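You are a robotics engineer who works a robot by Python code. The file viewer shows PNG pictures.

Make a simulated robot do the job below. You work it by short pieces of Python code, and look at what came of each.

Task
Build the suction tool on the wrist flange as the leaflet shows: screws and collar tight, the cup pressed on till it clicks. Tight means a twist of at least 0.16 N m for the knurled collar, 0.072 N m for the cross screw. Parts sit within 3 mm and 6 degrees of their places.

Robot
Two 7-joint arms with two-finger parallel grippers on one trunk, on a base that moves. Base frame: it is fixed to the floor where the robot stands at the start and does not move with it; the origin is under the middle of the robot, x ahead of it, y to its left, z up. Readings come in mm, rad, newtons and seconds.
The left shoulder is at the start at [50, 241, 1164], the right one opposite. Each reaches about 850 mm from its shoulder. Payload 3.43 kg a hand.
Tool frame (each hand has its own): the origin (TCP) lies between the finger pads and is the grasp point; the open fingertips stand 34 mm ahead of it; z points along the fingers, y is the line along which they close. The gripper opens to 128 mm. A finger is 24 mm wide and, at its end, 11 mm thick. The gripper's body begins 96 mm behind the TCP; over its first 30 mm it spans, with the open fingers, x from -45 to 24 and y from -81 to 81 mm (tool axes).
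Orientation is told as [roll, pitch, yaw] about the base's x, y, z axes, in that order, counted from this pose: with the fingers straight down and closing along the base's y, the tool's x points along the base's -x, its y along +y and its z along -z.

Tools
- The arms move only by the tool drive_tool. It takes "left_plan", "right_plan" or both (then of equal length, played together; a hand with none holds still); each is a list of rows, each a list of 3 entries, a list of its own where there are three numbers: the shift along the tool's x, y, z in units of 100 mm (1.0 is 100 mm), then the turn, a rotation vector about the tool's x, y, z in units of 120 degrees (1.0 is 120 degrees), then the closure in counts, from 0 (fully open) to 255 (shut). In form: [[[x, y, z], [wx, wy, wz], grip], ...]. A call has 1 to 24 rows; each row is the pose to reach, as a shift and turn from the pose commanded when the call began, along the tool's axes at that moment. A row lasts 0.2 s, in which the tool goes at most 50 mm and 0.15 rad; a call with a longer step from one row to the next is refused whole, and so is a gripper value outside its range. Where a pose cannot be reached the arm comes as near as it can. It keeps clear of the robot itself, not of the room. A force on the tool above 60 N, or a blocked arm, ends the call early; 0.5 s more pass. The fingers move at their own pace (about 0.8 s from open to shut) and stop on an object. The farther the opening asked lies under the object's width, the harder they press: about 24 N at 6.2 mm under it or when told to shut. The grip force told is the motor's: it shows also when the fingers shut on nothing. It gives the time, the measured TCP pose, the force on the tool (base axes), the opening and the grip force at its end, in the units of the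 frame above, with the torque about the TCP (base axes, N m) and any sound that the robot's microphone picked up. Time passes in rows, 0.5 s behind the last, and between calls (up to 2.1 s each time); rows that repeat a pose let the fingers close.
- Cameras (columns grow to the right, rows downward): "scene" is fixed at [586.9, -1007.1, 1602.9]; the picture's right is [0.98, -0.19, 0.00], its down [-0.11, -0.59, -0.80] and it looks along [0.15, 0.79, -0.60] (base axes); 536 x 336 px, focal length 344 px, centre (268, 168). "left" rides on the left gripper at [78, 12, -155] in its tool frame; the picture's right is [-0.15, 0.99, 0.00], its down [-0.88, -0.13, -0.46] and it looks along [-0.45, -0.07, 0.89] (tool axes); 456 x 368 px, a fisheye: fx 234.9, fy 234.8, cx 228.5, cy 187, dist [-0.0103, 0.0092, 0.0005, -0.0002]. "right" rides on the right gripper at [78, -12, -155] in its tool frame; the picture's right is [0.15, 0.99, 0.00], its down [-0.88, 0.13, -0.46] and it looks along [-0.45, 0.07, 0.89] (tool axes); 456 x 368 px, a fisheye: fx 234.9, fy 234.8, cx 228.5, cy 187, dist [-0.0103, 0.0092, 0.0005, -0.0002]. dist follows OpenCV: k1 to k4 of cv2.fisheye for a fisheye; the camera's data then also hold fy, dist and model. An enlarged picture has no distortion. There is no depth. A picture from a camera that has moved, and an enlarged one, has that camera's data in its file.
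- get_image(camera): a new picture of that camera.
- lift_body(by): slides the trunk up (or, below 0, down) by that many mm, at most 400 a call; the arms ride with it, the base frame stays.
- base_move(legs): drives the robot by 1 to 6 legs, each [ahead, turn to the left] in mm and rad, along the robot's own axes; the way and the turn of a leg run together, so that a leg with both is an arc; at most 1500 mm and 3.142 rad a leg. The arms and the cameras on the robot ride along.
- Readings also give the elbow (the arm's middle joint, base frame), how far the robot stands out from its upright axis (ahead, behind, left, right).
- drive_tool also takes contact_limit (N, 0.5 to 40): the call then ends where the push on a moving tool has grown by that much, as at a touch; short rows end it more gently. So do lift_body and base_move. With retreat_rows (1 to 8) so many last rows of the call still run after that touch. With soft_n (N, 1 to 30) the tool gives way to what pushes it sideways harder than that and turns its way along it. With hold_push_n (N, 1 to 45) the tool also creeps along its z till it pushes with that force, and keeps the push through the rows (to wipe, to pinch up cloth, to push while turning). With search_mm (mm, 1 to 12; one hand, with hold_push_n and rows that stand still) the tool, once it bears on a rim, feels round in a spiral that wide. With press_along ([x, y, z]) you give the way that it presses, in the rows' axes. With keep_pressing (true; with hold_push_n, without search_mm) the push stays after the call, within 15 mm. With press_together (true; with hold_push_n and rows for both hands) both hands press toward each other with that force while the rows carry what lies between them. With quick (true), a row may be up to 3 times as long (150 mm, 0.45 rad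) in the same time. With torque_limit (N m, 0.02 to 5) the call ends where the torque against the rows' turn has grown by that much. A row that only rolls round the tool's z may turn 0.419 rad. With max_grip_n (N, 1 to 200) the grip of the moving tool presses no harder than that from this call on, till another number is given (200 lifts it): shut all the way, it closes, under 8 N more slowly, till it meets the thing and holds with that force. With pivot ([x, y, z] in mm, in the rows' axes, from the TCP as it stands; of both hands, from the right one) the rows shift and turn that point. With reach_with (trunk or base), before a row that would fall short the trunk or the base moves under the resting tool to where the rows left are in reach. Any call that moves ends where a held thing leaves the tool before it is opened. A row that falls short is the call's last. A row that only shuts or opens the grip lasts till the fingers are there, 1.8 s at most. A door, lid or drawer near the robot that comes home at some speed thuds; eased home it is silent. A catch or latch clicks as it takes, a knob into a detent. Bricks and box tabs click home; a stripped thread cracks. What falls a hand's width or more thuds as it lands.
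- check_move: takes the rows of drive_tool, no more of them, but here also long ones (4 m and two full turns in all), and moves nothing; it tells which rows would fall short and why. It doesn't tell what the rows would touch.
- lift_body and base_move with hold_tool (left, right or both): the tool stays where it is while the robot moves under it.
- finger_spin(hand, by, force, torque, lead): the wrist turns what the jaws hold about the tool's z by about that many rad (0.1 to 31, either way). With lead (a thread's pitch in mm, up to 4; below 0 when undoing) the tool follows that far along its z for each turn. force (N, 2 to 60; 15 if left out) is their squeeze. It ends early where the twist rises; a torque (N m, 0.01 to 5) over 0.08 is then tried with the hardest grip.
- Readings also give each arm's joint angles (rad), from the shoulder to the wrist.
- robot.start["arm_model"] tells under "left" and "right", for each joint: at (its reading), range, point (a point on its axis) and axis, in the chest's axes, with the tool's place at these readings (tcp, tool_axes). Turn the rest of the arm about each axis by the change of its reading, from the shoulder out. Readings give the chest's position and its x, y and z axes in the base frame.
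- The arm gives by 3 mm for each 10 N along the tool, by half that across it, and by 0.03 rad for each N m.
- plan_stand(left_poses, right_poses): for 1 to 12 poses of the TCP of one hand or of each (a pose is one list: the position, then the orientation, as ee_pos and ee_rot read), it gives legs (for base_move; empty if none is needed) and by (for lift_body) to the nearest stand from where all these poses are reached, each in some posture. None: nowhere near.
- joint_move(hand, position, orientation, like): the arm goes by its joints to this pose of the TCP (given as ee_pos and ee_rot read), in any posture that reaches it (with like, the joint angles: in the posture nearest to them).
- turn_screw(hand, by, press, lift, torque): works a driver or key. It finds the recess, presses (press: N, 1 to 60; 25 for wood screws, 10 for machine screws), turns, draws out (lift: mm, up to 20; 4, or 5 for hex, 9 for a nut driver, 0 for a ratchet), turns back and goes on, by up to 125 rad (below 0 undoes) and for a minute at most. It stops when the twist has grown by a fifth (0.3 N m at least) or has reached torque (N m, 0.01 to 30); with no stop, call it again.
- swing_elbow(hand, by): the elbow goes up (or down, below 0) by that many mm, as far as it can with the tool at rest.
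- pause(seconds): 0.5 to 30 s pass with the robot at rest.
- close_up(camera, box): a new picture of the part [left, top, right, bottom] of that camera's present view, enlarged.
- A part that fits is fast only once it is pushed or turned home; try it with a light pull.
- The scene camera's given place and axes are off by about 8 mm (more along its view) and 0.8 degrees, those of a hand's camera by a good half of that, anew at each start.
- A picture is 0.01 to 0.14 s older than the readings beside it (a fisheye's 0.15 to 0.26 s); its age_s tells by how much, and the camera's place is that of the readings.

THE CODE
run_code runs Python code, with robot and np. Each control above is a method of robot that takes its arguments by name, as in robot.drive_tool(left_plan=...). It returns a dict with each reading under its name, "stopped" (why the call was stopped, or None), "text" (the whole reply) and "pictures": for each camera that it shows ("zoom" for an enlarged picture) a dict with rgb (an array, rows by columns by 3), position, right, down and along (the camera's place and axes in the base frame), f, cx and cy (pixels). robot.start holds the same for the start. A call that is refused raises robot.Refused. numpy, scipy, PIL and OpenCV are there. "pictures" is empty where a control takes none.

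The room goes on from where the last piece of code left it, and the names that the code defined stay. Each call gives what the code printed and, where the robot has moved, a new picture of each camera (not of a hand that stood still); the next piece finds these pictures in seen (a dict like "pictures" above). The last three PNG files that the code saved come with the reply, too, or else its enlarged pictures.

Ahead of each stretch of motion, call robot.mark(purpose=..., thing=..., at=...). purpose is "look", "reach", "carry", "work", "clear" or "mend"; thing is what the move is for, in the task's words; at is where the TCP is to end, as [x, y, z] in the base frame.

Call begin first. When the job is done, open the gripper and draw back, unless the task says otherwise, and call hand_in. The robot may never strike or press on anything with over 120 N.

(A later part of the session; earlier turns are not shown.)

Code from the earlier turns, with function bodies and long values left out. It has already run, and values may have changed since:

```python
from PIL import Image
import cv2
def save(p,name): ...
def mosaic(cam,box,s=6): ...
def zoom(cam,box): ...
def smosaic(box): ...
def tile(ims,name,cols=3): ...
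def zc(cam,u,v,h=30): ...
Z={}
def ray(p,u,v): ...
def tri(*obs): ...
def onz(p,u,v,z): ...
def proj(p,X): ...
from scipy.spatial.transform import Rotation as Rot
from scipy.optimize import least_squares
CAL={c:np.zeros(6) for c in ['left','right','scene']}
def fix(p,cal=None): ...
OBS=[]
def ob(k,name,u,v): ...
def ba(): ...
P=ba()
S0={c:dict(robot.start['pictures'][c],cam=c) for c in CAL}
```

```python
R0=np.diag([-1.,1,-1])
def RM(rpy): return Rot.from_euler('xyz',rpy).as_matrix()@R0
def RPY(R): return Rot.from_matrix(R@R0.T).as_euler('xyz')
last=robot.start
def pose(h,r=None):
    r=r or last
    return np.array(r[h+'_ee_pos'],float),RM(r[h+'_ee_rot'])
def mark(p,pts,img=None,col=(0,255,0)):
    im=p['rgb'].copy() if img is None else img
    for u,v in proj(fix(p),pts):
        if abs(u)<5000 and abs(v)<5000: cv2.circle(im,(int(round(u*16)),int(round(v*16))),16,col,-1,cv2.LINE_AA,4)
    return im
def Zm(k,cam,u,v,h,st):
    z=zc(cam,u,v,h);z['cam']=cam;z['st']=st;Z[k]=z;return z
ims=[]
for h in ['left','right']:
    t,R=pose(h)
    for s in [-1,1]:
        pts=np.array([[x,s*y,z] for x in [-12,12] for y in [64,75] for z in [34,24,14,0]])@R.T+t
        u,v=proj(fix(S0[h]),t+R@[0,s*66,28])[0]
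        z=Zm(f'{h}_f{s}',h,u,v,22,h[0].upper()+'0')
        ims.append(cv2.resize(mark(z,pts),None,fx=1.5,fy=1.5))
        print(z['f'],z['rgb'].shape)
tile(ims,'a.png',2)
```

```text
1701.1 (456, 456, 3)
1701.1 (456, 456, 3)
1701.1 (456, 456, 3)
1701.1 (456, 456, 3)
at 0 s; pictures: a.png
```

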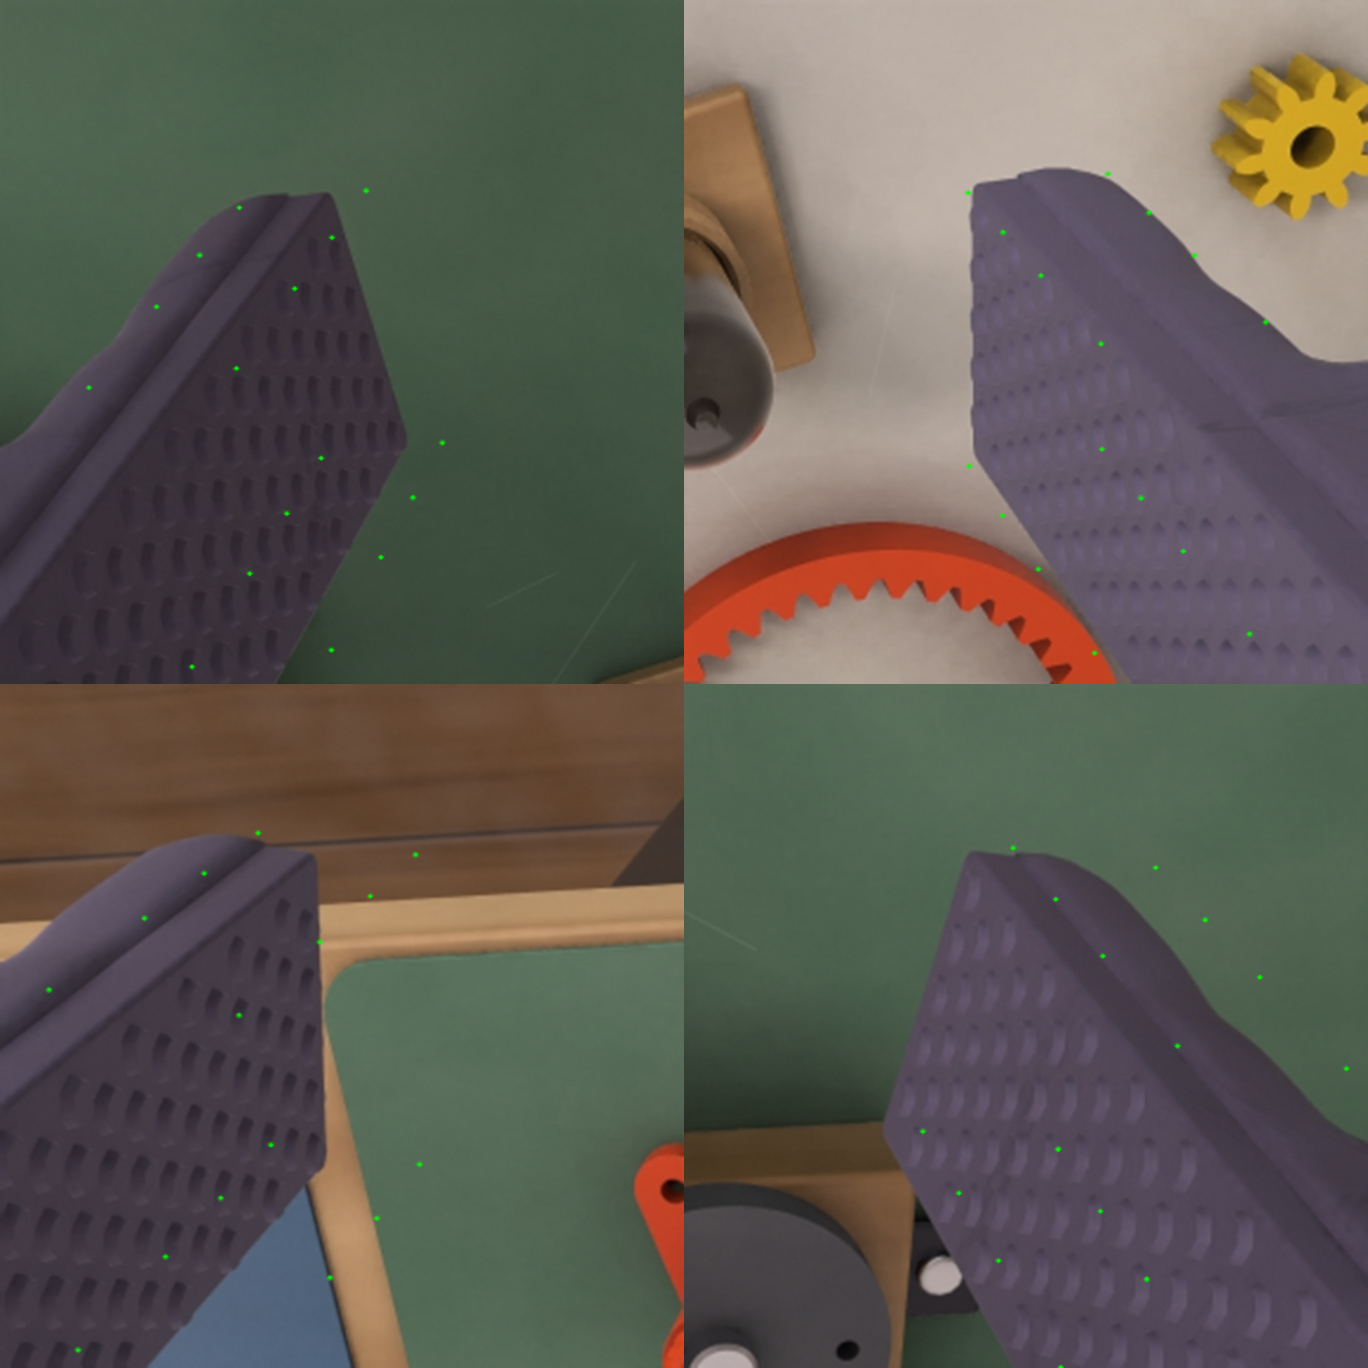

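```python
ST={'L0':pose('left'),'R0':pose('right')}
FOBS=[] # key, sx, sy, width, u, v
def fob(k,sx,sy,w,u,v,sc=1.0):
    n=456*sc; FOBS.append((k,sx,sy,w,((u%n)+.5)/sc-.5,((v%n)+.5)/sc-.5))
fob('left_f-1',1,-1,128,331,192,1.5);fob('left_f-1',-1,-1,128,408,441,1.5)
fob('left_f1',1,1,128,974,184,1.5);fob('left_f1',-1,1,128,974,455,1.5)
fob('right_f-1',1,-1,128,316,854,1.5);fob('right_f-1',-1,-1,128,326,1165,1.5)
fob('right_f1',1,1,128,969,850,1.5);fob('right_f1',-1,1,128,882,1132,1.5)
FG=np.array([11.7,0,34.])
SE={}
def fix(p,cal=None,se=None):
    c=CAL[p['cam']] if cal is None else cal
    R=np.stack([p['right'],p['down'],p['along']],1)
    U,_,Vt=np.linalg.svd(R);R=U@Vt
    q=dict(p);o=p['position']+R@c[:3]
    R=R@Rot.from_rotvec(c[3:6]).as_matrix()
    if se is not None:
        t=ST[p['st']][0];D=Rot.from_rotvec(se[3:]).as_matrix();o=t+D@(o-t)+se[:3];R=D@R
    q['position']=o;q['right'],q['down'],q['along']=R.T
    return q
def ba(verbose=True,only=None):
    global FG,P
    names=sorted({o[1] for o in OBS}); names=[n for n in names if len({Z[o[0]]['st'] for o in OBS if o[1]==n})>1]
    cams=['left','right','scene']
    sts=sorted({Z[o[0]]['st'] for o in OBS if Z[o[0]]['cam']!='scene'})
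    X0=np.array([tri(*[(fix(Z[o[0]]),o[2],o[3]) for o in OBS if o[1]==n])[0] for n in names])
    sg={'left':[4,4,10,.007,.007,.007],'right':[4,4,10,.007,.007,.007],'scene':[8,8,20,.012,.012,.012]}
    ss=np.array([.5,.5,.5,.0012,.0012,.0012]); n0=21+6*len(sts)
    lab=[]
    def f(x):
        r=list(x[:n0]);F={};lab.clear()
        fg=np.array([11.7,0,34.])+x[18:21]*[.7,.7,.4]
        for k,n,u,v in OBS:
            if n not in names: continue
            if k not in F:
                i=cams.index(Z[k]['cam']);se=None
                if Z[k]['st'] in sts: j=sts.index(Z[k]['st']);se=x[21+6*j:27+6*j]*ss
                F[k]=fix(Z[k],x[6*i:6*i+6]*sg[cams[i]],se)
            j=names.index(n)
            r+=list((proj(F[k],x[n0+3*j:n0+3+3*j])[0]-[u,v])/1.0);lab.append((k,n))
        for k,sx,sy,w,u,v in FOBS:
            i=cams.index(Z[k]['cam']);t,R=ST[Z[k]['st']]
            r+=list((proj(fix(Z[k],x[6*i:6*i+6]*sg[cams[i]]),t+R@[sx*fg[0],sy*(w/2+fg[1]),fg[2]])[0]-[u,v])/1.5);lab.append((k,'f'))
        return np.array(r)
    s=least_squares(f,np.r_[np.zeros(n0),X0.ravel()])
    for i,c in enumerate(cams): CAL[c]=s.x[6*i:6*i+6]*sg[c]; print(c,CAL[c][:3],np.degrees(CAL[c][3:]))
    FG=np.array([11.7,0,34.])+s.x[18:21]*[.7,.7,.4];print('FG',FG)
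    for j,n in enumerate(sts): SE[n]=s.x[21+6*j:27+6*j]*ss
    cov=np.linalg.inv(s.jac.T@s.jac);sd=np.sqrt(np.diag(cov))
    P={n:s.x[n0+3*j:n0+3+3*j] for j,n in enumerate(names)}
    for j,n in enumerate(names):
        if verbose and (only is None or n in only): print(n,P[n].round(1),sd[n0+3*j:n0+3+3*j].round(1))
    e=np.linalg.norm(s.fun[n0:].reshape(-1,2),axis=1)
    print('rms',np.sqrt(np.mean(e**2)),[(lab[i],round(e[i],1)) for i in np.argsort(-e)[:4]])
    return P
P=ba()
S=fix(S0['scene']);L=fix(S0['left']);Rr=fix(S0['right'])
zt=P['bh1'][2]-6
def m2p(u,v): return 150+u/6,70+v/6
print('zt',zt)
for n,(u,v,dz) in dict(hbutt=(431,143,14),hfront=(541,130,14),shaft=(640,121,14),cup=(899,785,0),lfA=(526,406,0),lfB=(777,751,0),lfC=(1056,668,0),edge0=(70,345,0),edge1=(232,865,0),book0=(586,176,0),book1=(608,232,0)).items(): print(n,onz(S,*m2p(u,v),zt+dz))
print('tray',[onz(S,230+u/6,185+v/6,zt+30) for u,v in [(160,148),(378,97),(447,215),(212,275)]])
print('leaf2',onz(S,312.5,217,zt),onz(S,401,334,zt))
print('corner',onz(L,439,57,zt),onz(L,436,226,zt))
print('legs',onz(Rr,193,119,0),onz(Rr,382,120,0),onz(Rr,32,148,0))
```

```text
left [ 0.163  1.049 -4.299] [ 0.054 -0.232 -0.188]
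right [ 5.128 -0.916 17.281] [0.081 0.048 0.353]
scene [-8.311 -3.674 -2.448] [0.396 0.088 0.017]
FG [11.64   0.167 33.99 ]
bh1 [521.3 -87.5 827.2] [1.8 1.3 2.7]
bh2 [559.7 -49.7 827.2] [1.9 1.2 2.7]
blk1 [629.1 -18.3 836.7] [2.  1.2 2.7]
blk2 [601.9 -22.9 836.1] [1.9 1.2 2.7]
boltR [578.1 111.3 828.3] [1.9 1.1 2.8]
boss [567.4 164.2 862. ] [1.8 1.  2.7]
btop [540.1 -68.7 870.4] [1.7 1.1 2.6]
bush0 [532.9 675.5 835.2] [2.  2.8 3.8]
bush1 [696.3 357.1 835.1] [2.2 1.1 3. ]
bush2 [709.5 428.8 834.8] [2.3 1.2 3.1]
collar [550.6 797.4 834. ] [2.2 2.9 4.2]
fhL [562.2 190.5 855.1] [1.8 1.1 2.8]
fhR [572.9 137.9 855.2] [1.8 1.  2.7]
filter [388.6 795.3 832.2] [1.8 3.2 4.5]
peg [588.2 413.4 840.6] [1.9 1.  2.9]
planet1 [442.7 810.7 834.8] [1.9 3.3 4.5]
plunger [608.4 315.5 876. ] [1.8 1.  2.7]
scr1 [612.6  -4.7 839.9] [1.9 1.1 2.7]
scr2 [606.1  26.3 840.2] [1.9 1.1 2.7]
sun [465.  650.4 834.4] [1.8 1.7 3.6]
valve [474.5 522.1 904.2] [1.5 1.  2.9]
rms 0.5919161277483739 [(('L_b', 'blk1'), np.float64(1.3)), (('R_body', 'blk1'), np.float64(1.2)), (('L_b', 'btop'), np.float64(1.2)), (('S_body', 'btop'), np.float64(1.2))]
zt 821.2233796476523
hbutt [660.9 728.3 835.2]
hfront [760.7 737.7 835.2]
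shaft [851.7 740.5 835.2]
cup [ 851.8 -162.7  821.2]
lfA [692.7 288.1 821.2]
lfB [ 790.  -120.9  821.2]
lfC [973.8 -77.5 821.2]
edge0 [361.1 442.4 821.2]
edge1 [ 479.  -157.4  821.2]
book0 [790.8 664.7 821.2]
book1 [793.5 553.5 821.2]
tray [array([ 695.5, -209.7,  851.2]), array([ 819. , -192.2,  851.2]), array([ 831.5, -286.2,  851.2]), array([ 705.9, -304.4,  851.2])]
leaf2 [ 871.6 -245.9  821.2] [ 961.9 -655.2  821.2]
corner [ 241.7 1027.7  821.2] [ 816.  1159.8  821.2]
legs [ 562.8 -151.     0. ] [ 338.7 1018.7    0. ] [  838.7 -1396.4     0. ]
at 0 s; pictures: none, as the robot has not moved
```

```python
def ony(p,u,v,y):
    o,d=ray(p,u,v);return (o+d*(y-o[1])/d[1]).round(1)
for y in [0,80,130]: print('torso',ony(S,333/4,625/4,y),'hip',ony(S,190/4,950/4,-130),'knee',ony(S,525/4,960/4,120),ony(S,495/4,1150/4,-100))
print('knee L',tri((L,150,40),(Rr,280,40)), 'torsoL',ony(L,45,22,100),ony(L,0,72,0))
print('leaf top',onz(S,*m2p(715,31),1075),onz(S,*m2p(1039,299),1075),onz(S,*m2p(715,31),1040),onz(S,*m2p(1039,299),1040))
TY=np.radians(11.3)
def Rt(yaw,tilt=0,roll=0):
    # yaw deg; tilt>0: fingers point ahead (wrist nearer the robot)
    return Rot.from_euler('xyz',np.radians([roll,-tilt,yaw])).as_matrix()@R0
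def ps(p,R): return [float(x) for x in list(p)+list(RPY(R))]
Lp=[ps([588,413,868],Rt(11)),ps([567,164,890],Rt(0)),ps([388,795,860],Rt(11)),ps([550,797,858],Rt(30)),ps([735,736,855],Rt(4,20)),ps([608,315,900],Rt(11)),ps([567,164,1000],Rt(11))]
Rp=[ps([540,-69,885],Rt(-45)),ps([567,164,920],Rt(11)),ps([612,-5,872],Rt(101)),ps([835,-166,865],Rt(11,25)),ps([562,190,1060],Rt(11))]
print(robot.plan_stand(left_poses=Lp,right_poses=Rp))
```

```text
torso [169.7   0.  983.7] hip [  28.3 -130.   774.1] knee [183.7 120.  455.2] [ 174.7 -100.   423.8]
torso [137.1  80.  934.1] hip [  28.3 -130.   774.1] knee [183.7 120.  455.2] [ 174.7 -100.   423.8]
torso [116.8 130.  903.1] hip [  28.3 -130.   774.1] knee [183.7 120.  455.2] [ 174.7 -100.   423.8]
knee L (array([106.3, 179.7, 396.8]), [17.5, 17.5]) torsoL [ 67.2 100.  892.2] [141.4   0.  959.1]
leaf top [ 842.   337.2 1075. ] [ 939.6  -71.5 1075. ] [ 859.3  425.5 1040. ] [ 963.3  -10.1 1040. ]
{'stopped': None, 'text': 'legs: None\nby: None', 'legs': None, 'by': None, 'pictures': {}}
at 0 s; pictures: scene
```

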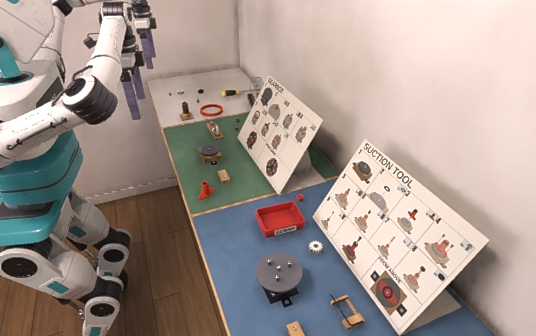

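```python
AM=robot.start['arm_model']
def fk(h,q,full=False):
    m=AM[h];R=np.eye(3);t=np.zeros(3);pts=[];axs=[]
    for i in range(7):
        p=np.array(m['point'][i]);a=np.array(m['axis'][i])
        pts.append(R@p+t);axs.append(R@a)
        D=cv2.Rodrigues(a/np.linalg.norm(a)*(q[i]-m['at'][i]))[0]
        t=t+R@(p-D@p);R=R@D
    T=R@np.array(m['tcp'])+t;RR=R@np.array(m['tool_axes']).T
    return (T,RR,np.array(pts),np.array(axs)) if full else (T,RR)
def ik(h,p,R,base,q0,it=150):
    B=Rot.from_euler('z',base[3]).as_matrix();p=B.T@(np.array(p,float)-base[:3]);R=B.T@R
    q=np.array(q0,float);lo,hi=np.array(AM[h]['range']).T
    for _ in range(it):
        T,RR,pts,axs=fk(h,q,True)
        e=np.r_[(p-T)/300,Rot.from_matrix(R@RR.T).as_rotvec()]
        J=np.r_[np.cross(axs,T-pts).T/300,axs.T]
        Ji=J.T@np.linalg.inv(J@J.T+0.003*np.eye(6))
        g=np.maximum(0,lo+.4-q)-np.maximum(0,q-hi+.4)
        dq=Ji@e+(np.eye(7)-np.linalg.pinv(J)@J)@g*.3
        dq*=min(1,.15/max(1e-9,np.abs(dq).max()))
        q=np.clip(q+dq,lo+.02,hi-.02)
        if np.abs(dq).max()<1e-3: break
    return q,np.linalg.norm(e[:3])*300,np.min(np.minimum(q-lo,hi-q)),B@pts[3]+base[:3]
nA=np.array([np.cos(TY),np.sin(TY),0]);nB=np.array([-np.sin(TY),np.cos(TY),0])
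for a0,b0,hd in [(-225,130,11.3)]:
    base=np.r_[((440+a0)*nA+b0*nB)[:2],1164,np.radians(hd)];print(base)
    for h,lst in [('left',[('seal',[588,413,868],Rt(0)),('fl',[567,164,890],Rt(0)),('fl-60',[567,164,950],Rt(-79)),('fil',[388,795,860],Rt(11)),('col',[550,797,858],Rt(30)),('drv',[735,736,855],Rt(4,20)),('drv0',[745,736,857],Rt(4,0)),('spr',[597,343,870],Rt(-79)),('hand',[480,200,1100],Rt(-60,70)@np.diag([-1,-1,1.]))]),
                  ('right',[('body',[540,-69,885],Rt(-45)),('fl',[567,164,920],Rt(11)),('scr',[612,-5,872],Rt(101)),('hole',[562,190,900],Rt(101)),('cup',[835,-166,865],Rt(11,25)),('drive',[562,190,1060],Rt(11)),('drive',[562,190,1060],Rt(101)),('hand',[480,200,1160],Rt(30))])]:
        for n,p,R in lst:
            q,e,m,el=ik(h,p,R,base,AM[h]['at']);print(h,n,q.round(2),round(e,1),round(m,2),el.round())
```

```text
[ 185.359  169.608 1164.       0.197]
left seal [-1.13  2.55  0.84  1.83  1.83 -1.    0.91] 29.0 0.02 [ 396.  623. 1265.]
left fl [-1.13  2.55  1.17  1.86  1.78 -1.08  1.51] 218.3 0.02 [ 396.  620. 1270.]
left fl-60 [-1.13  2.55  1.27  1.83  1.89 -1.2   0.08] 195.6 0.02 [ 396.  619. 1272.]
left fil [ 0.26  1.8  -0.7   1.69  1.76 -1.12 -0.03] 0.0 0.77 [ 128.  715. 1223.]
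left col [-1.03  2.26  0.23  1.17  2.36 -0.98  0.12] 0.0 0.12 [ 319.  684. 1250.]
left drv [-1.13  2.49  0.45  0.94  2.53 -0.71 -0.29] 103.5 0.02 [ 383.  639. 1255.]
left drv0 [-1.13  2.55  0.57  0.42  2.54 -1.28 -0.37] 228.0 0.02 [ 395.  626. 1260.]
left spr [-1.13  2.55  0.95  1.8   1.82 -1.03 -0.32] 88.8 0.02 [ 396.  621. 1266.]
left hand [-0.55  2.47  0.67  2.49  2.6   0.42  2.56] 95.8 0.02 [ 292.  624. 1370.]
right body [ 1.45  1.4  -1.62  2.39 -1.71  1.47 -1.16] 0.0 0.13 [ 412. -339. 1154.]
right fl [ 1.55  0.52 -1.57  2.01 -1.59  1.57 -1.65] 0.0 0.44 [ 582. -136. 1158.]
right scr [ 1.76  1.02 -2.    2.1  -1.62  1.3  -2.98] 0.7 0.02 [ 503. -273. 1190.]
right hole [ 1.63  0.42 -1.72  1.95 -1.57  1.43 -2.98] 0.2 0.02 [ 588. -107. 1178.]
right cup [ 1.54  1.17 -1.8   1.46 -1.71  0.9  -2.77] 0.0 0.23 [ 471. -303. 1155.]
right drive [ 1.96  0.42 -1.57  1.86 -1.19  1.62 -1.68] 0.0 0.39 [ 567. -110. 1274.]
right drive [ 1.7   0.38 -1.29  1.86 -1.35  1.85 -2.98] 0.2 0.02 [ 586.  -97. 1209.]
right hand [ 2.32  0.34 -1.56  1.85 -0.82  1.62 -1.93] 0.0 0.39 [ 513.  -97. 1367.]
at 0 s; pictures: none, as the robot has not moved
```

```python
def show(r,h=None):
    global last
    last=r
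    import re
    keys=set(r.keys())
    for ln in r['text'].split('\n'):
        k=ln.split(':')[0]
        if k in ('chest axes','stands out','trunk travel left (down, up)'): continue
        if h and (k.startswith({'left':'right','right':'left'}[h]+'_') or k in('robot x, y, heading',)): continue
        print(ln)
    return r
robot.mark(purpose='reach',thing='the parts of the suction tool',at=[456,679,1154])
th=np.arctan2(168,178.5)
r=show(robot.base_move(legs=[[0,float(th)],[245,0],[0,float(TY-th)]]))
```

```text
t: 5.5
left_ee_pos: [457.7, 682.9, 1153.7]
left_ee_rot: [0.001, 0.0, 0.199]
left_ft_force: [0.2, 0.3, 0.5]
left_ft_torque: [-0.03, -0.03, 0.03]
left_gripper_width: 128.3
left_grasp_force: 0.1
left_joint angles: [-0.052, 2.208, 0.229, 1.637, 2.22, -1.662, 0.19]
left_elbow: [162.2, 664.1, 1353.3]
right_ee_pos: [541.7, 256.5, 1162.5]
right_ee_rot: [0.0, 0.0, 0.202]
right_ft_force: [-0.5, 0.3, 0.1]
right_ft_torque: [-0.02, -0.02, 0.0]
right_gripper_width: 128.2
right_grasp_force: 0.1
right_joint angles: [1.955, 0.143, -1.265, 1.515, -1.185, 1.927, -1.639]
right_elbow: [563.6, -22.6, 1286.5]
robot x, y, heading: [181.0, 174.5, 0.197]
chest position: [181.0, 171.6, 1163.4]
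at 5 s; pictures: scene, right, left
```

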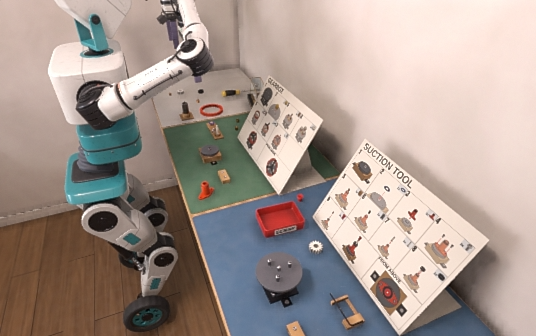

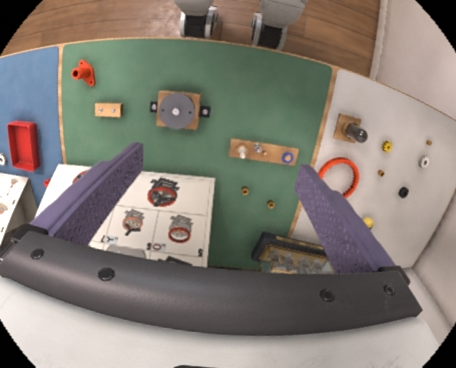

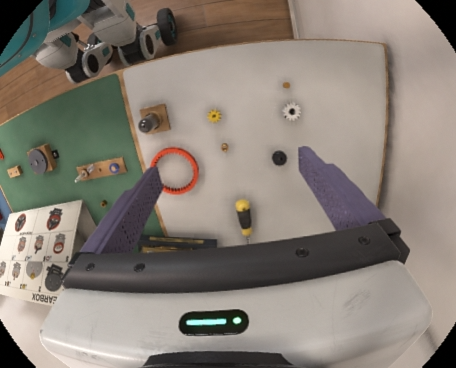

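```python
def look(k,cam,X,h=26,st=None):
    base=dict(robot.get_image(camera=cam)['pictures'][cam],cam=cam)
    u,v=proj(fix(base),X)[0]
    if cam=='scene':
        h=min(h,30);st='S0'
    else:
        u=np.clip(u,h,456-h);v=np.clip(v,h,368-h)
        if st is None: st=cam[0].upper()+'%.1f'%last['t']
        ST[st]=pose(cam)
    return Zm(k,cam,round(u),round(v),h,st)
ks=[]
for k,c,X,h in [('R1fl','right',P['boss'],28),('R1rack','right',(P['peg']+P['plunger'])/2,34),('R1body','right',(P['btop']+P['scr1'])/2,30),('R1w','right',P['bush0']+[-30,40,0],34),
 ('L1col','left',(P['collar']+P['bush0'])/2,38),('L1fil','left',(P['filter']+P['planet1'])/2,26),('L1drv','left',[730,735,835],32),('L1rack','left',(P['peg']+P['plunger'])/2,30),('L1fl','left',P['boss'],26)]:
    look(k,c,X,h);ks.append(k)
tile([Z[k]['rgb'] for k in ks],'a.png')
for i,k in enumerate(ks):
    o=np.array([i%3,i//3])*456
    print(k,{n:tuple((proj(fix(Z[k]),X)[0]+o).round().astype(int).tolist()) for n,X in P.items() if np.all(np.abs(proj(fix(Z[k]),X)[0]-228)<228)})
```

```text
R1fl {'boltR': (76, 197), 'boss': (243, 243), 'fhL': (348, 254), 'fhR': (148, 225)}
R1rack {'peg': (815, 240), 'plunger': (521, 237)}
R1body {'bh1': (1098, 79), 'bh2': (1189, 209), 'blk1': (1242, 389), 'blk2': (1235, 328), 'btop': (1070, 134), 'scr1': (1270, 365), 'scr2': (1338, 375)}
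R1w {'bush0': (105, 719), 'collar': (240, 800), 'filter': (445, 561), 'planet1': (393, 657), 'sun': (147, 603), 'valve': (23, 573)}
L1col {'bush0': (514, 664), 'collar': (833, 726)}
L1fil {'filter': (1112, 595), 'planet1': (1134, 807)}
L1drv {}
L1rack {'bush1': (770, 1317), 'peg': (841, 1115), 'plunger': (566, 1182)}
L1fl {'blk1': (954, 1222), 'blk2': (921, 1179), 'boltR': (1147, 1149), 'boss': (1174, 1155), 'fhL': (1231, 1145), 'fhR': (1143, 1158), 'scr1': (955, 1200), 'scr2': (1002, 1193)}
at 5 s; pictures: a.png
```

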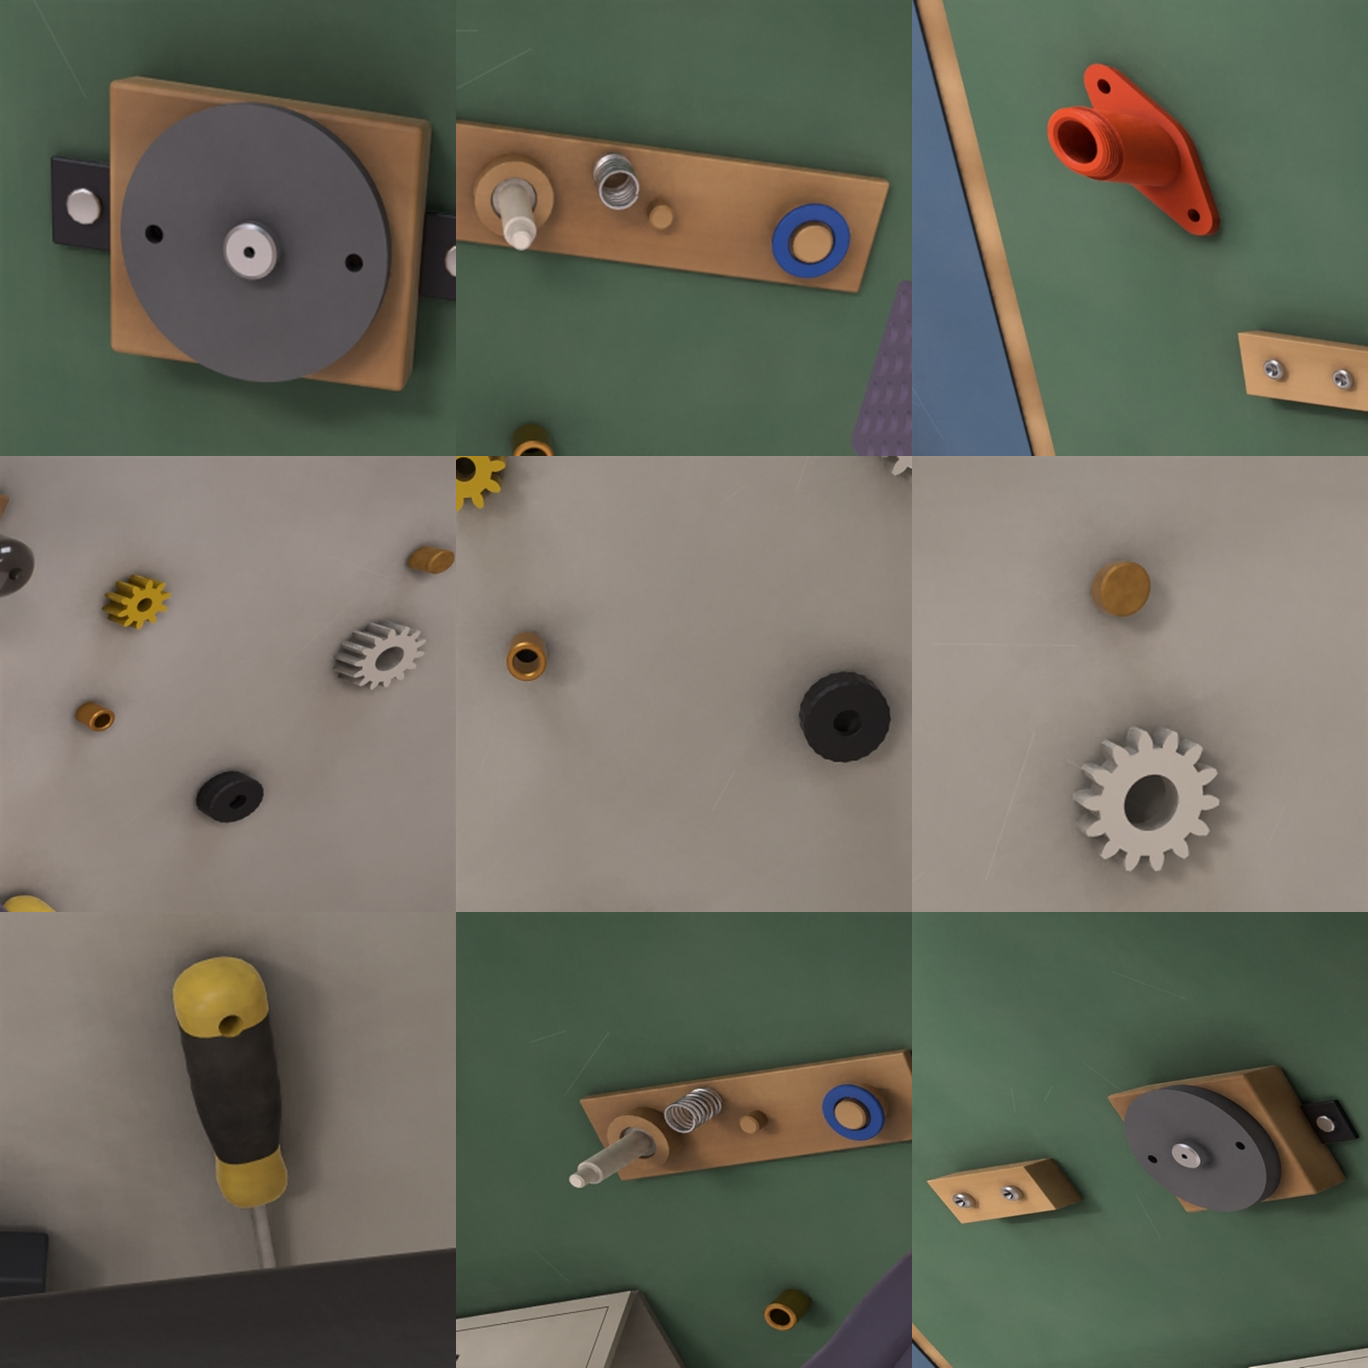

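```python
def obs(k,**kw):
    for n,(u,v) in kw.items(): ob(k,n,u,v)
obs('R1fl',boltR=(82.5,205.5),boss=(249,252),fhL=(353.5,263),fhR=(154,234))
obs('R1rack',peg=(813.5,243),plunger=(519.5,240),spring=(619,189),pin=(661.5,217.5))
obs('R1body',bh1=(1104,86),bh2=(1194,215.5),blk1=(1247,394),blk2=(1238.5,333),btop=(1076,140.5),scr1=(1273,370),scr2=(1342,379.5))
obs('R1w',bush0=(102.5,720),collar=(237.5,801),filter=(441,561.5),planet1=(389.5,658),sun=(144.5,605),valve=(19,575))
obs('L1col',bush0=(526.5,661),collar=(847,722))
obs('L1fil',filter=(1126,588),planet1=(1150.5,802.5))
obs('L1rack',bush1=(780,1317),peg=(850,1114.5),plunger=(576,1182),spring=(682,1116),pin=(749,1124))
obs('L1fl',blk1=(961.5,1223),blk2=(927.5,1180),boss=(1184.5,1156.5),fhL=(1240,1146),fhR=(1152,1159),scr1=(962,1200.5),scr2=(1010,1194))
obs('L_rack',spring=(625,696),pin=(683,687));obs('S_rack',spring=(792,158))
P=ba()
def circ(c,r,n=48,R=np.eye(3)):
    a=np.linspace(0,2*np.pi,n,endpoint=False)
    return np.array(c,float)+np.stack([r*np.cos(a),r*np.sin(a),0*a],1)@R.T
def fx(k): return fix(Z[k],None,SE.get(Z[k]['st']))
def crop(k,X,half=76,pts=None,out=456,gam=1.0):
    p=fx(k);u,v=proj(p,X)[0] if len(X)==3 else X;s=out/(2*half)
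    M=np.array([[s,0,out/2-s*u],[0,s,out/2-s*v]])
    im=cv2.warpAffine(p['rgb'],M,(out,out),flags=cv2.INTER_CUBIC)
    if gam!=1: im=(255*(im/255.)**gam).astype(np.uint8)
    q=dict(Z[k]);q.update(rgb=im.copy(),f=p['f']*s,cx=p['cx']*s+M[0,2],cy=p['cy']*s+M[1,2]);crop.last=q
    if pts is not None:
        for a in proj(p,np.vstack(pts)):
            a=M@[a[0],a[1],1]
            if np.abs(a).max()<3000: cv2.circle(im,(int(a[0]*16),int(a[1]*16)),14,(0,255,0),-1,cv2.LINE_AA,4)
    return im
seal,e=tri((fx('R1rack'),811-456,240.5),(fx('L1rack'),853.5-456,1112-912),(fx('L_rack'),804.5-456,656.5-456),(fx('S_rack'),777.5-536,96));print(seal,e)
tile([crop(k,seal,60,[circ(seal+[0,0,1],10.5),circ(seal-[0,0,1],10.5),circ(seal+[0,0,1],6.7,24)]) for k in ['R1rack','L1rack','S_rack']]+[crop(k,P['boss'],60,[circ(P['boss']-[0,0,1],6.5),circ(P['boss']-[0,0,7],6.5)]) for k in ['R1fl','L1fl','S_fl']],'a.png')
```

```text
left [-0.448  1.327 -4.976] [ 0.115 -0.077 -0.187]
right [ 5.084 -0.424 16.62 ] [0.213 0.068 0.336]
scene [ -1.564  -2.239 -11.579] [ 0.306 -0.049  0.052]
FG [11.676  0.391 33.995]
bh1 [522.8 -88.9 822.9] [1.3 0.8 1.9]
bh2 [561.4 -50.7 822.9] [1.3 0.8 1.9]
blk1 [631.4 -18.9 832.2] [1.3 0.8 1.9]
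blk2 [603.9 -23.8 832. ] [1.3 0.7 1.9]
boltR [579.8 112.1 823.6] [1.3 0.7 1.9]
boss [569.1 165.3 857.7] [1.2 0.6 1.8]
btop [541.7 -69.9 866.6] [1.2 0.7 1.9]
bush0 [533.2 680.  830.9] [1.3 0.7 2.2]
bush1 [698.7 358.9 830.9] [1.3 0.8 1.9]
bush2 [711.8 431.  830.5] [1.4 0.8 2. ]
collar [551.2 803.9 829. ] [1.4 0.9 2.4]
fhL [563.8 191.8 850.8] [1.2 0.6 1.8]
fhR [574.6 138.8 851. ] [1.2 0.6 1.8]
filter [387.2 800.3 828.1] [1.3 0.8 2.6]
peg [589.3 415.2 836.7] [1.2 0.7 1.9]
pin [599.6 365.9 829.6] [1.3 0.7 1.9]
planet1 [442.1 816.7 830.4] [1.3 0.9 2.6]
plunger [609.9 316.5 872.3] [1.1 0.6 1.8]
scr1 [614.6  -5.4 835.7] [1.3 0.7 1.9]
scr2 [608.1  25.9 835.9] [1.3 0.7 1.9]
spring [592.2 345.8 842.1] [1.2 0.7 1.9]
sun [464.8 654.  830.9] [1.3 0.8 2.3]
valve [474.7 524.2 901.3] [1.1 0.6 2. ]
rms 0.6599387273579261 [(('R_drv', 'valve'), np.float64(2.4)), (('L_b', 'blk1'), np.float64(1.7)), (('L_fil', 'filter'), np.float64(1.5)), (('S_body', 'btop'), np.float64(1.3))]
[589.4 415.1 833.8] [0.1, 0.2, 0.3, 0.2]
at 5 s; pictures: a.png
```

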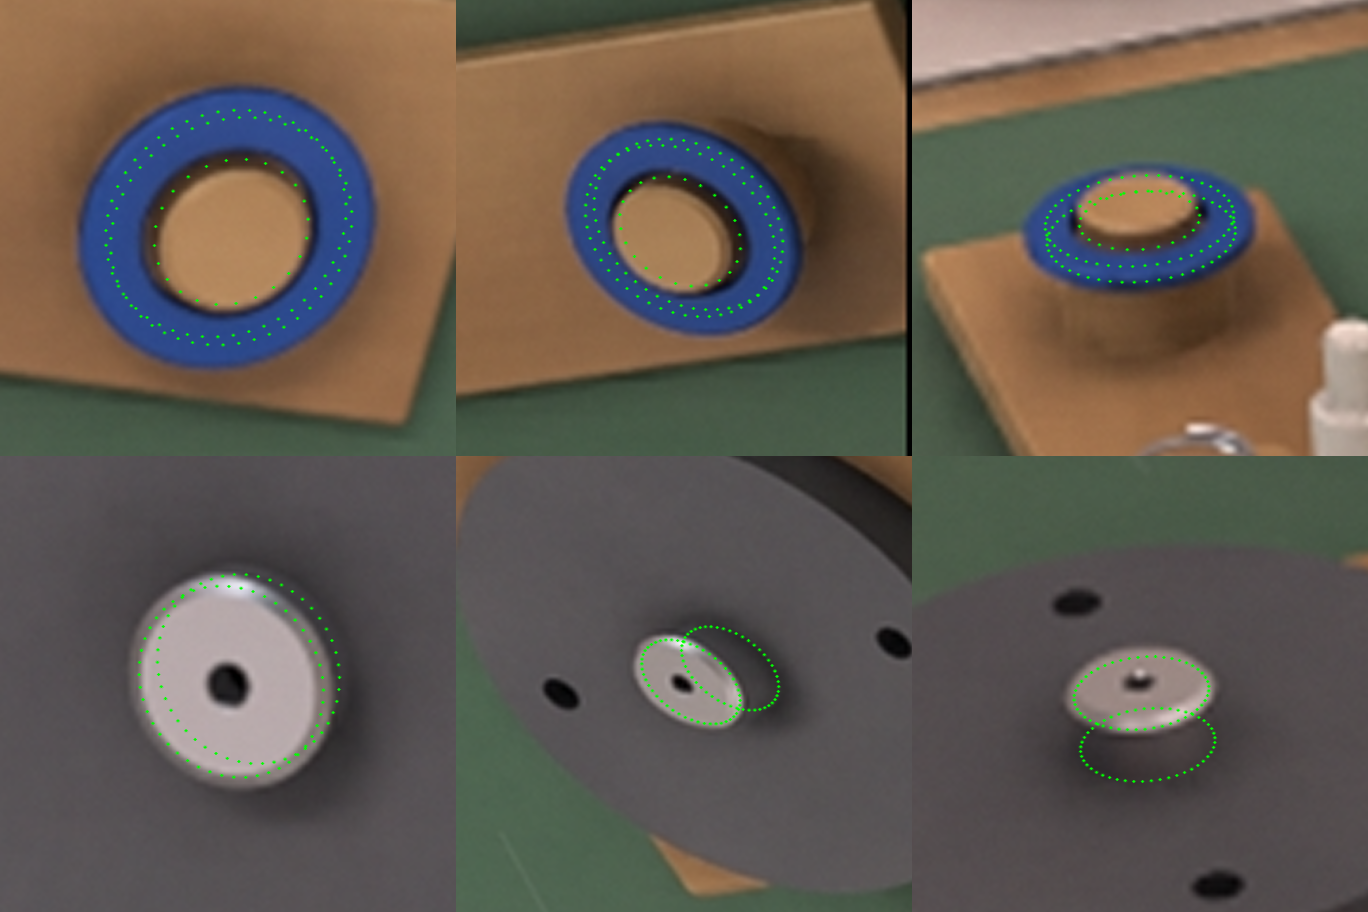

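```python
from scipy.interpolate import PchipInterpolator
BASE=np.array([181,172,1163.5,0.199])
GR={'left':0,'right':0}
def cnt(w): return float(np.clip(255*(1-w/128.),0,255))
def dense(h,wps,start=None):
    p0,Q0=start or pose(h)
    Ps=[p0];Vs=[np.zeros(3)];Gs=[GR[h]]
    for w in wps:
        Ps.append(np.array(w[0],float))
        Vs.append(Vs[-1] if len(w)<2 or w[1] is None else Rot.from_matrix(Q0.T@w[1]).as_rotvec())
        Gs.append(Gs[-1] if len(w)<3 or w[2] is None else cnt(w[2]))
    A=np.c_[(np.array(Ps)-p0)@Q0,Vs,Gs]
    d=np.maximum(np.linalg.norm(np.diff(A[:,:3],axis=0),axis=1)/45,np.linalg.norm(np.diff(A[:,3:6],axis=0),axis=1)/.135)
    s=np.r_[0,np.cumsum(np.maximum(d,1e-3)**.75)]
    D=PchipInterpolator(s,A)(np.linspace(0,s[-1],400))
    c=np.r_[0,np.cumsum(np.maximum(np.maximum(np.linalg.norm(np.diff(D[:,:3],axis=0),axis=1)/47,np.linalg.norm(np.diff(D[:,3:6],axis=0),axis=1)/.142),1e-7))]
    return D,c
def mkrows(D,c,n):
    k=np.arange(1,n+1);ramp=min(3,n/2.5)
    v=np.minimum(1,np.minimum(k-.4,n+.6-k)/max(ramp,1));u=np.cumsum(v)/v.sum()*c[-1]
    X=np.stack([np.interp(u,c,D[:,j]) for j in range(7)],1)
    return [[(x[:3]/100).tolist(),(x[3:6]/np.radians(120)).tolist(),float(np.clip(x[6],0,255))] for x in X],v.max()/v.sum()*c[-1]
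def plan(left=None,right=None,n=None,speed=1.0):
    Ds={h:dense(h,w) for h,w in (('left',left),('right',right)) if w}
    m=n or 3
    while max(mkrows(*Ds[h],m)[1] for h in Ds)>speed: m+=1
    return {h+'_plan':mkrows(*Ds[h],m)[0] for h in Ds}
def go(left=None,right=None,n=None,speed=1.0,hold=0,check=False,**kw):
    pl=plan(left,right,n,speed)
    for k in pl: pl[k]+= [pl[k][-1]]*hold
    if check: print(len(list(pl.values())[0]),'rows',robot.check_move(**pl)['text']);return
    r=robot.drive_tool(**pl,**kw)
    for k in pl: GR[k[:-5]]=pl[k][-1][2]
    return show(r,None if len(pl)==2 else list(pl)[0][:-5])
def rel(h,d,w=None,R=None,**kw): return go(**{h:[(pose(h)[0]+d,R,w)]},**kw)
def grip(h,w,n=1,**kw):
    GR[h]=cnt(w);return show(robot.drive_tool(**{h+'_plan':[[[0,0,0],[0,0,0],GR[h]]]*n},**kw),h)
def mk(purpose,thing,at): robot.mark(purpose=purpose,thing=thing,at=[float(x) for x in at])
QL=[1.2,1.1,-1.4,1.7,1.6,-1.4,1.7];QR=[1.45,1.0,-1.6,2.0,-1.6,1.5,-1.5]
for p in ([560,440,1020],[540,480,1060]):
    q,e,m,el=ik('left',p,Rt(0),BASE,QL);print(q,e,m,el)
    q0=np.array(last['left_joint angles']);B=Rot.from_euler('z',BASE[3]).as_matrix()
    for s in np.linspace(0,1,6):
        T,RR,pts,_=fk('left',q0+s*(q-q0),True);print((B@T+BASE[:3]).round(),np.degrees(RPY(B@RR)).round(),(B@pts[3]+BASE[:3]).round())
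for n,p,R in [('seal',[588,413,868],Rt(0)),('fl',[567,164,890],Rt(0)),('fl-79',[567,164,950],Rt(-79)),('fil',[388,795,860],Rt(11)),('col',[550,797,858],Rt(30)),('drv',[735,736,855],Rt(4,20)),('spr',[597,343,870],Rt(-79))]:
    q,e,m,el=ik('left',p,R,BASE,QL);print(n,q.round(2),round(e,1),round(m,2),el.round())
go(right=[([541.7,-69.9,950],Rt(-45.3),50)],check=True)
```

```text
[ 1.897  0.785 -1.676  1.892  1.829 -1.619  0.902] 0.0001045619645873133 0.38840834938321067 [ 359.26   663.063 1236.332]
[ 460.  684. 1154.] [-0. -0. 11.] [ 162.  666. 1350.]
[ 422.  714. 1091.] [-13.  -0.  26.] [ 109.  701. 1268.]
[ 448.  670. 1024.] [-24.   4.  27.] [ 127.  723. 1183.]
[503. 579. 997.] [-27.   7.  18.] [ 201.  727. 1139.]
[ 542.  488. 1003.] [-19.   5.   8.] [ 293.  708. 1158.]
[ 560.  440. 1020.] [-0. -0.  0.] [ 359.  663. 1236.]
[ 2.144  0.885 -1.851  1.905  1.962 -1.62   0.779] 0.00010323851179308884 0.3868412739315996 [ 314.15   677.267 1273.377]
[ 460.  684. 1154.] [-0. -0. 11.] [ 162.  666. 1350.]
[ 418.  713. 1101.] [-14.  -1.  25.] [ 102.  698. 1272.]
[ 442.  669. 1043.] [-26.   2.  25.] [ 116.  721. 1191.]
[ 494.  584. 1024.] [-29.   4.  16.] [ 186.  729. 1154.]
[ 528.  506. 1036.] [-20.   3.   5.] [ 268.  716. 1186.]
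[ 540.  480. 1060.] [-0. -0.  0.] [ 314.  677. 1274.]
seal [ 1.35  0.67 -1.48  1.8   1.39 -1.56  0.93] 0.0 0.45 [ 392.  641. 1110.]
fl [ 1.42 -0.02 -1.53  1.56  1.42 -1.61  1.37] 0.0 0.38 [ 487.  454. 1117.]
fl-79 [ 1.59 -0.02 -1.52  1.56  1.59 -1.62  0.  ] 0.0 0.38 [ 491.  454. 1171.]
fil [ 1.17  1.69 -1.43  1.69  1.59 -1.31 -0.  ] 0.1 0.7 [ 107.  720. 1173.]
col [ 1.29  1.16 -1.39  1.16  1.5  -1.46  0.32] 0.0 0.55 [ 262.  716. 1128.]
drv [ 1.32  0.79 -1.36  0.85  1.45 -1.13 -0.09] 0.1 0.81 [ 363.  665. 1109.]
spr [ 1.39  0.47 -1.53  1.73  1.41 -1.56 -0.32] 0.1 0.45 [ 433.  595. 1113.]
12 rows every row is in reach
at 5 s; pictures: scene
```

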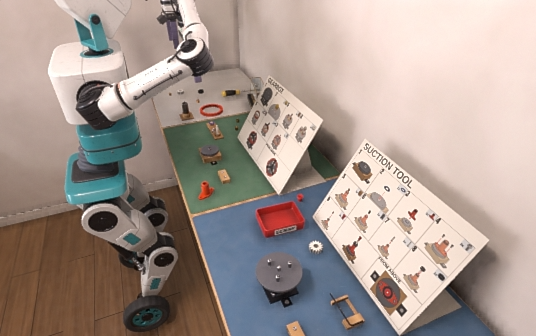

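```python
mk('reach','red body of the suction tool',[541.7,-69.9,950])
r=go(right=[([541.7,20,1050],Rt(-30),70),([541.7,-69.9,950],Rt(-45.3),46)])
mk('reach','blue seal',[580,425,1010])
q,e,m,el=ik('left',[580,425,1010],Rt(0),BASE,QL)
r=show(robot.joint_move(hand='left',position=[580,425,1010],orientation=[0,0,0],like=q.tolist()),'left')
```

```text
t: 8.5
right_ee_pos: [543.3, -72.9, 949.2]
right_ee_rot: [0.006, -0.001, -0.796]
right_ft_force: [-0.7, 0.7, -0.9]
right_ft_torque: [-0.01, -0.01, -0.01]
right_gripper_width: 44.8
right_grasp_force: 0.0
right_joint angles: [1.759, 1.415, -1.689, 2.374, -1.504, 1.593, -1.189]
right_elbow: [402.1, -337.4, 1176.1]
right joints allow a turn about the tool's z of: [4.189, -1.745]
chest position: [180.1, 171.6, 1164.6]
t: 12.5
left_ee_pos: [581.1, 425.2, 1010.1]
left_ee_rot: [-0.001, -0.001, -0.003]
left_ft_force: [-0.5, -0.3, 0.4]
left_ft_torque: [0.0, 0.05, -0.04]
left_gripper_width: 128.3
left_grasp_force: 0.1
left_joint angles: [1.799, 0.71, -1.599, 1.815, 1.768, -1.646, 0.908]
left_elbow: [382.8, 647.7, 1222.9]
chest position: [180.0, 171.2, 1164.1]
at 13 s; pictures: scene, right, left
```

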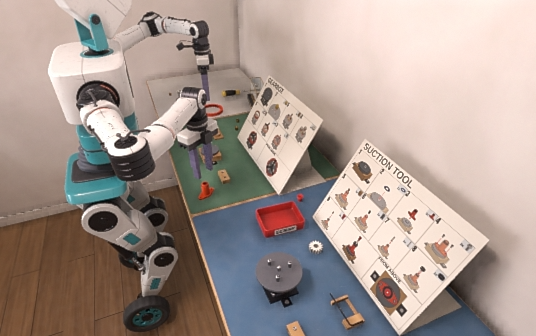

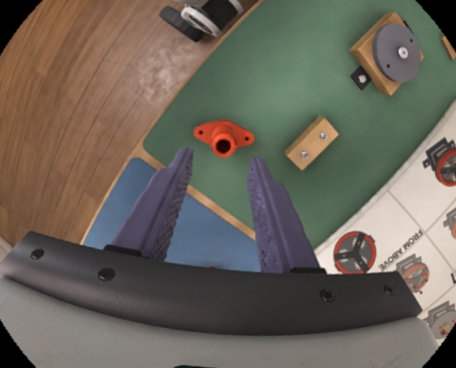

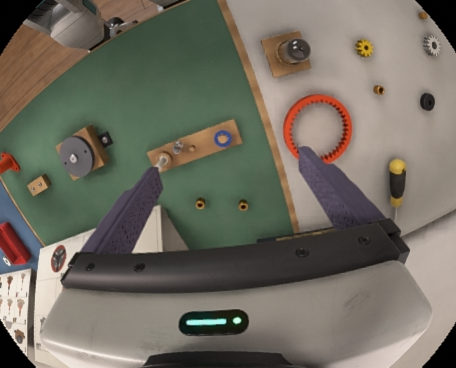

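```python
def looks(lst,name='a.png',pr=True):
    ks=[]
    for k,c,X,h in lst: look(k,c,X,h);ks.append(k)
    tile([Z[k]['rgb'] for k in ks],name)
    if pr:
      for i,k in enumerate(ks):
        o=np.array([i%3,i//3])*456
        print(k,{n:tuple((proj(fix(Z[k]),X)[0]+o).round().astype(int).tolist()) for n,X in P.items() if np.all(np.abs(proj(fix(Z[k]),X)[0]-228)<228)})
looks([('R2body','right',P['btop']-[0,0,20],44),('R2scr','right',(P['scr1']+P['scr2'])/2,30),('R2fl','right',P['boss']-[0,15,10],36),
('L2rack','left',(P['peg']+P['plunger'])/2,44),('L2fl','left',P['boss'],28),('L2drv','left',[750,735,830],36),('L2w','left',P['bush0']+[-30,30,0],46),('L2b','left',(P['bush1']+P['bush2'])/2,32),('L2scr','left',P['scr1'],26)])
```

```text
R2body {'bh1': (115, 197), 'bh2': (343, 228), 'btop': (227, 267)}
R2scr {'blk1': (571, 405), 'blk2': (476, 312), 'scr1': (597, 305), 'scr2': (736, 174)}
R2fl {'boltR': (947, 381), 'boss': (1150, 241), 'fhL': (1212, 170), 'fhR': (1059, 315)}
L2rack {'peg': (403, 619), 'pin': (254, 668), 'plunger': (73, 772), 'spring': (178, 667)}
L2fl {'boltR': (654, 718), 'boss': (715, 698), 'fhL': (804, 662), 'fhR': (659, 720)}
L2drv {}
L2w {'bush0': (122, 1319), 'collar': (225, 1319), 'filter': (293, 1118), 'planet1': (285, 1194), 'sun': (110, 1252), 'valve': (10, 1273)}
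L2b {'bush1': (537, 1133), 'bush2': (839, 1140)}
L2scr {'bh2': (1018, 1024), 'blk1': (1174, 1170), 'blk2': (1122, 1116), 'scr1': (1170, 1136), 'scr2': (1227, 1113)}
at 13 s; pictures: a.png
```

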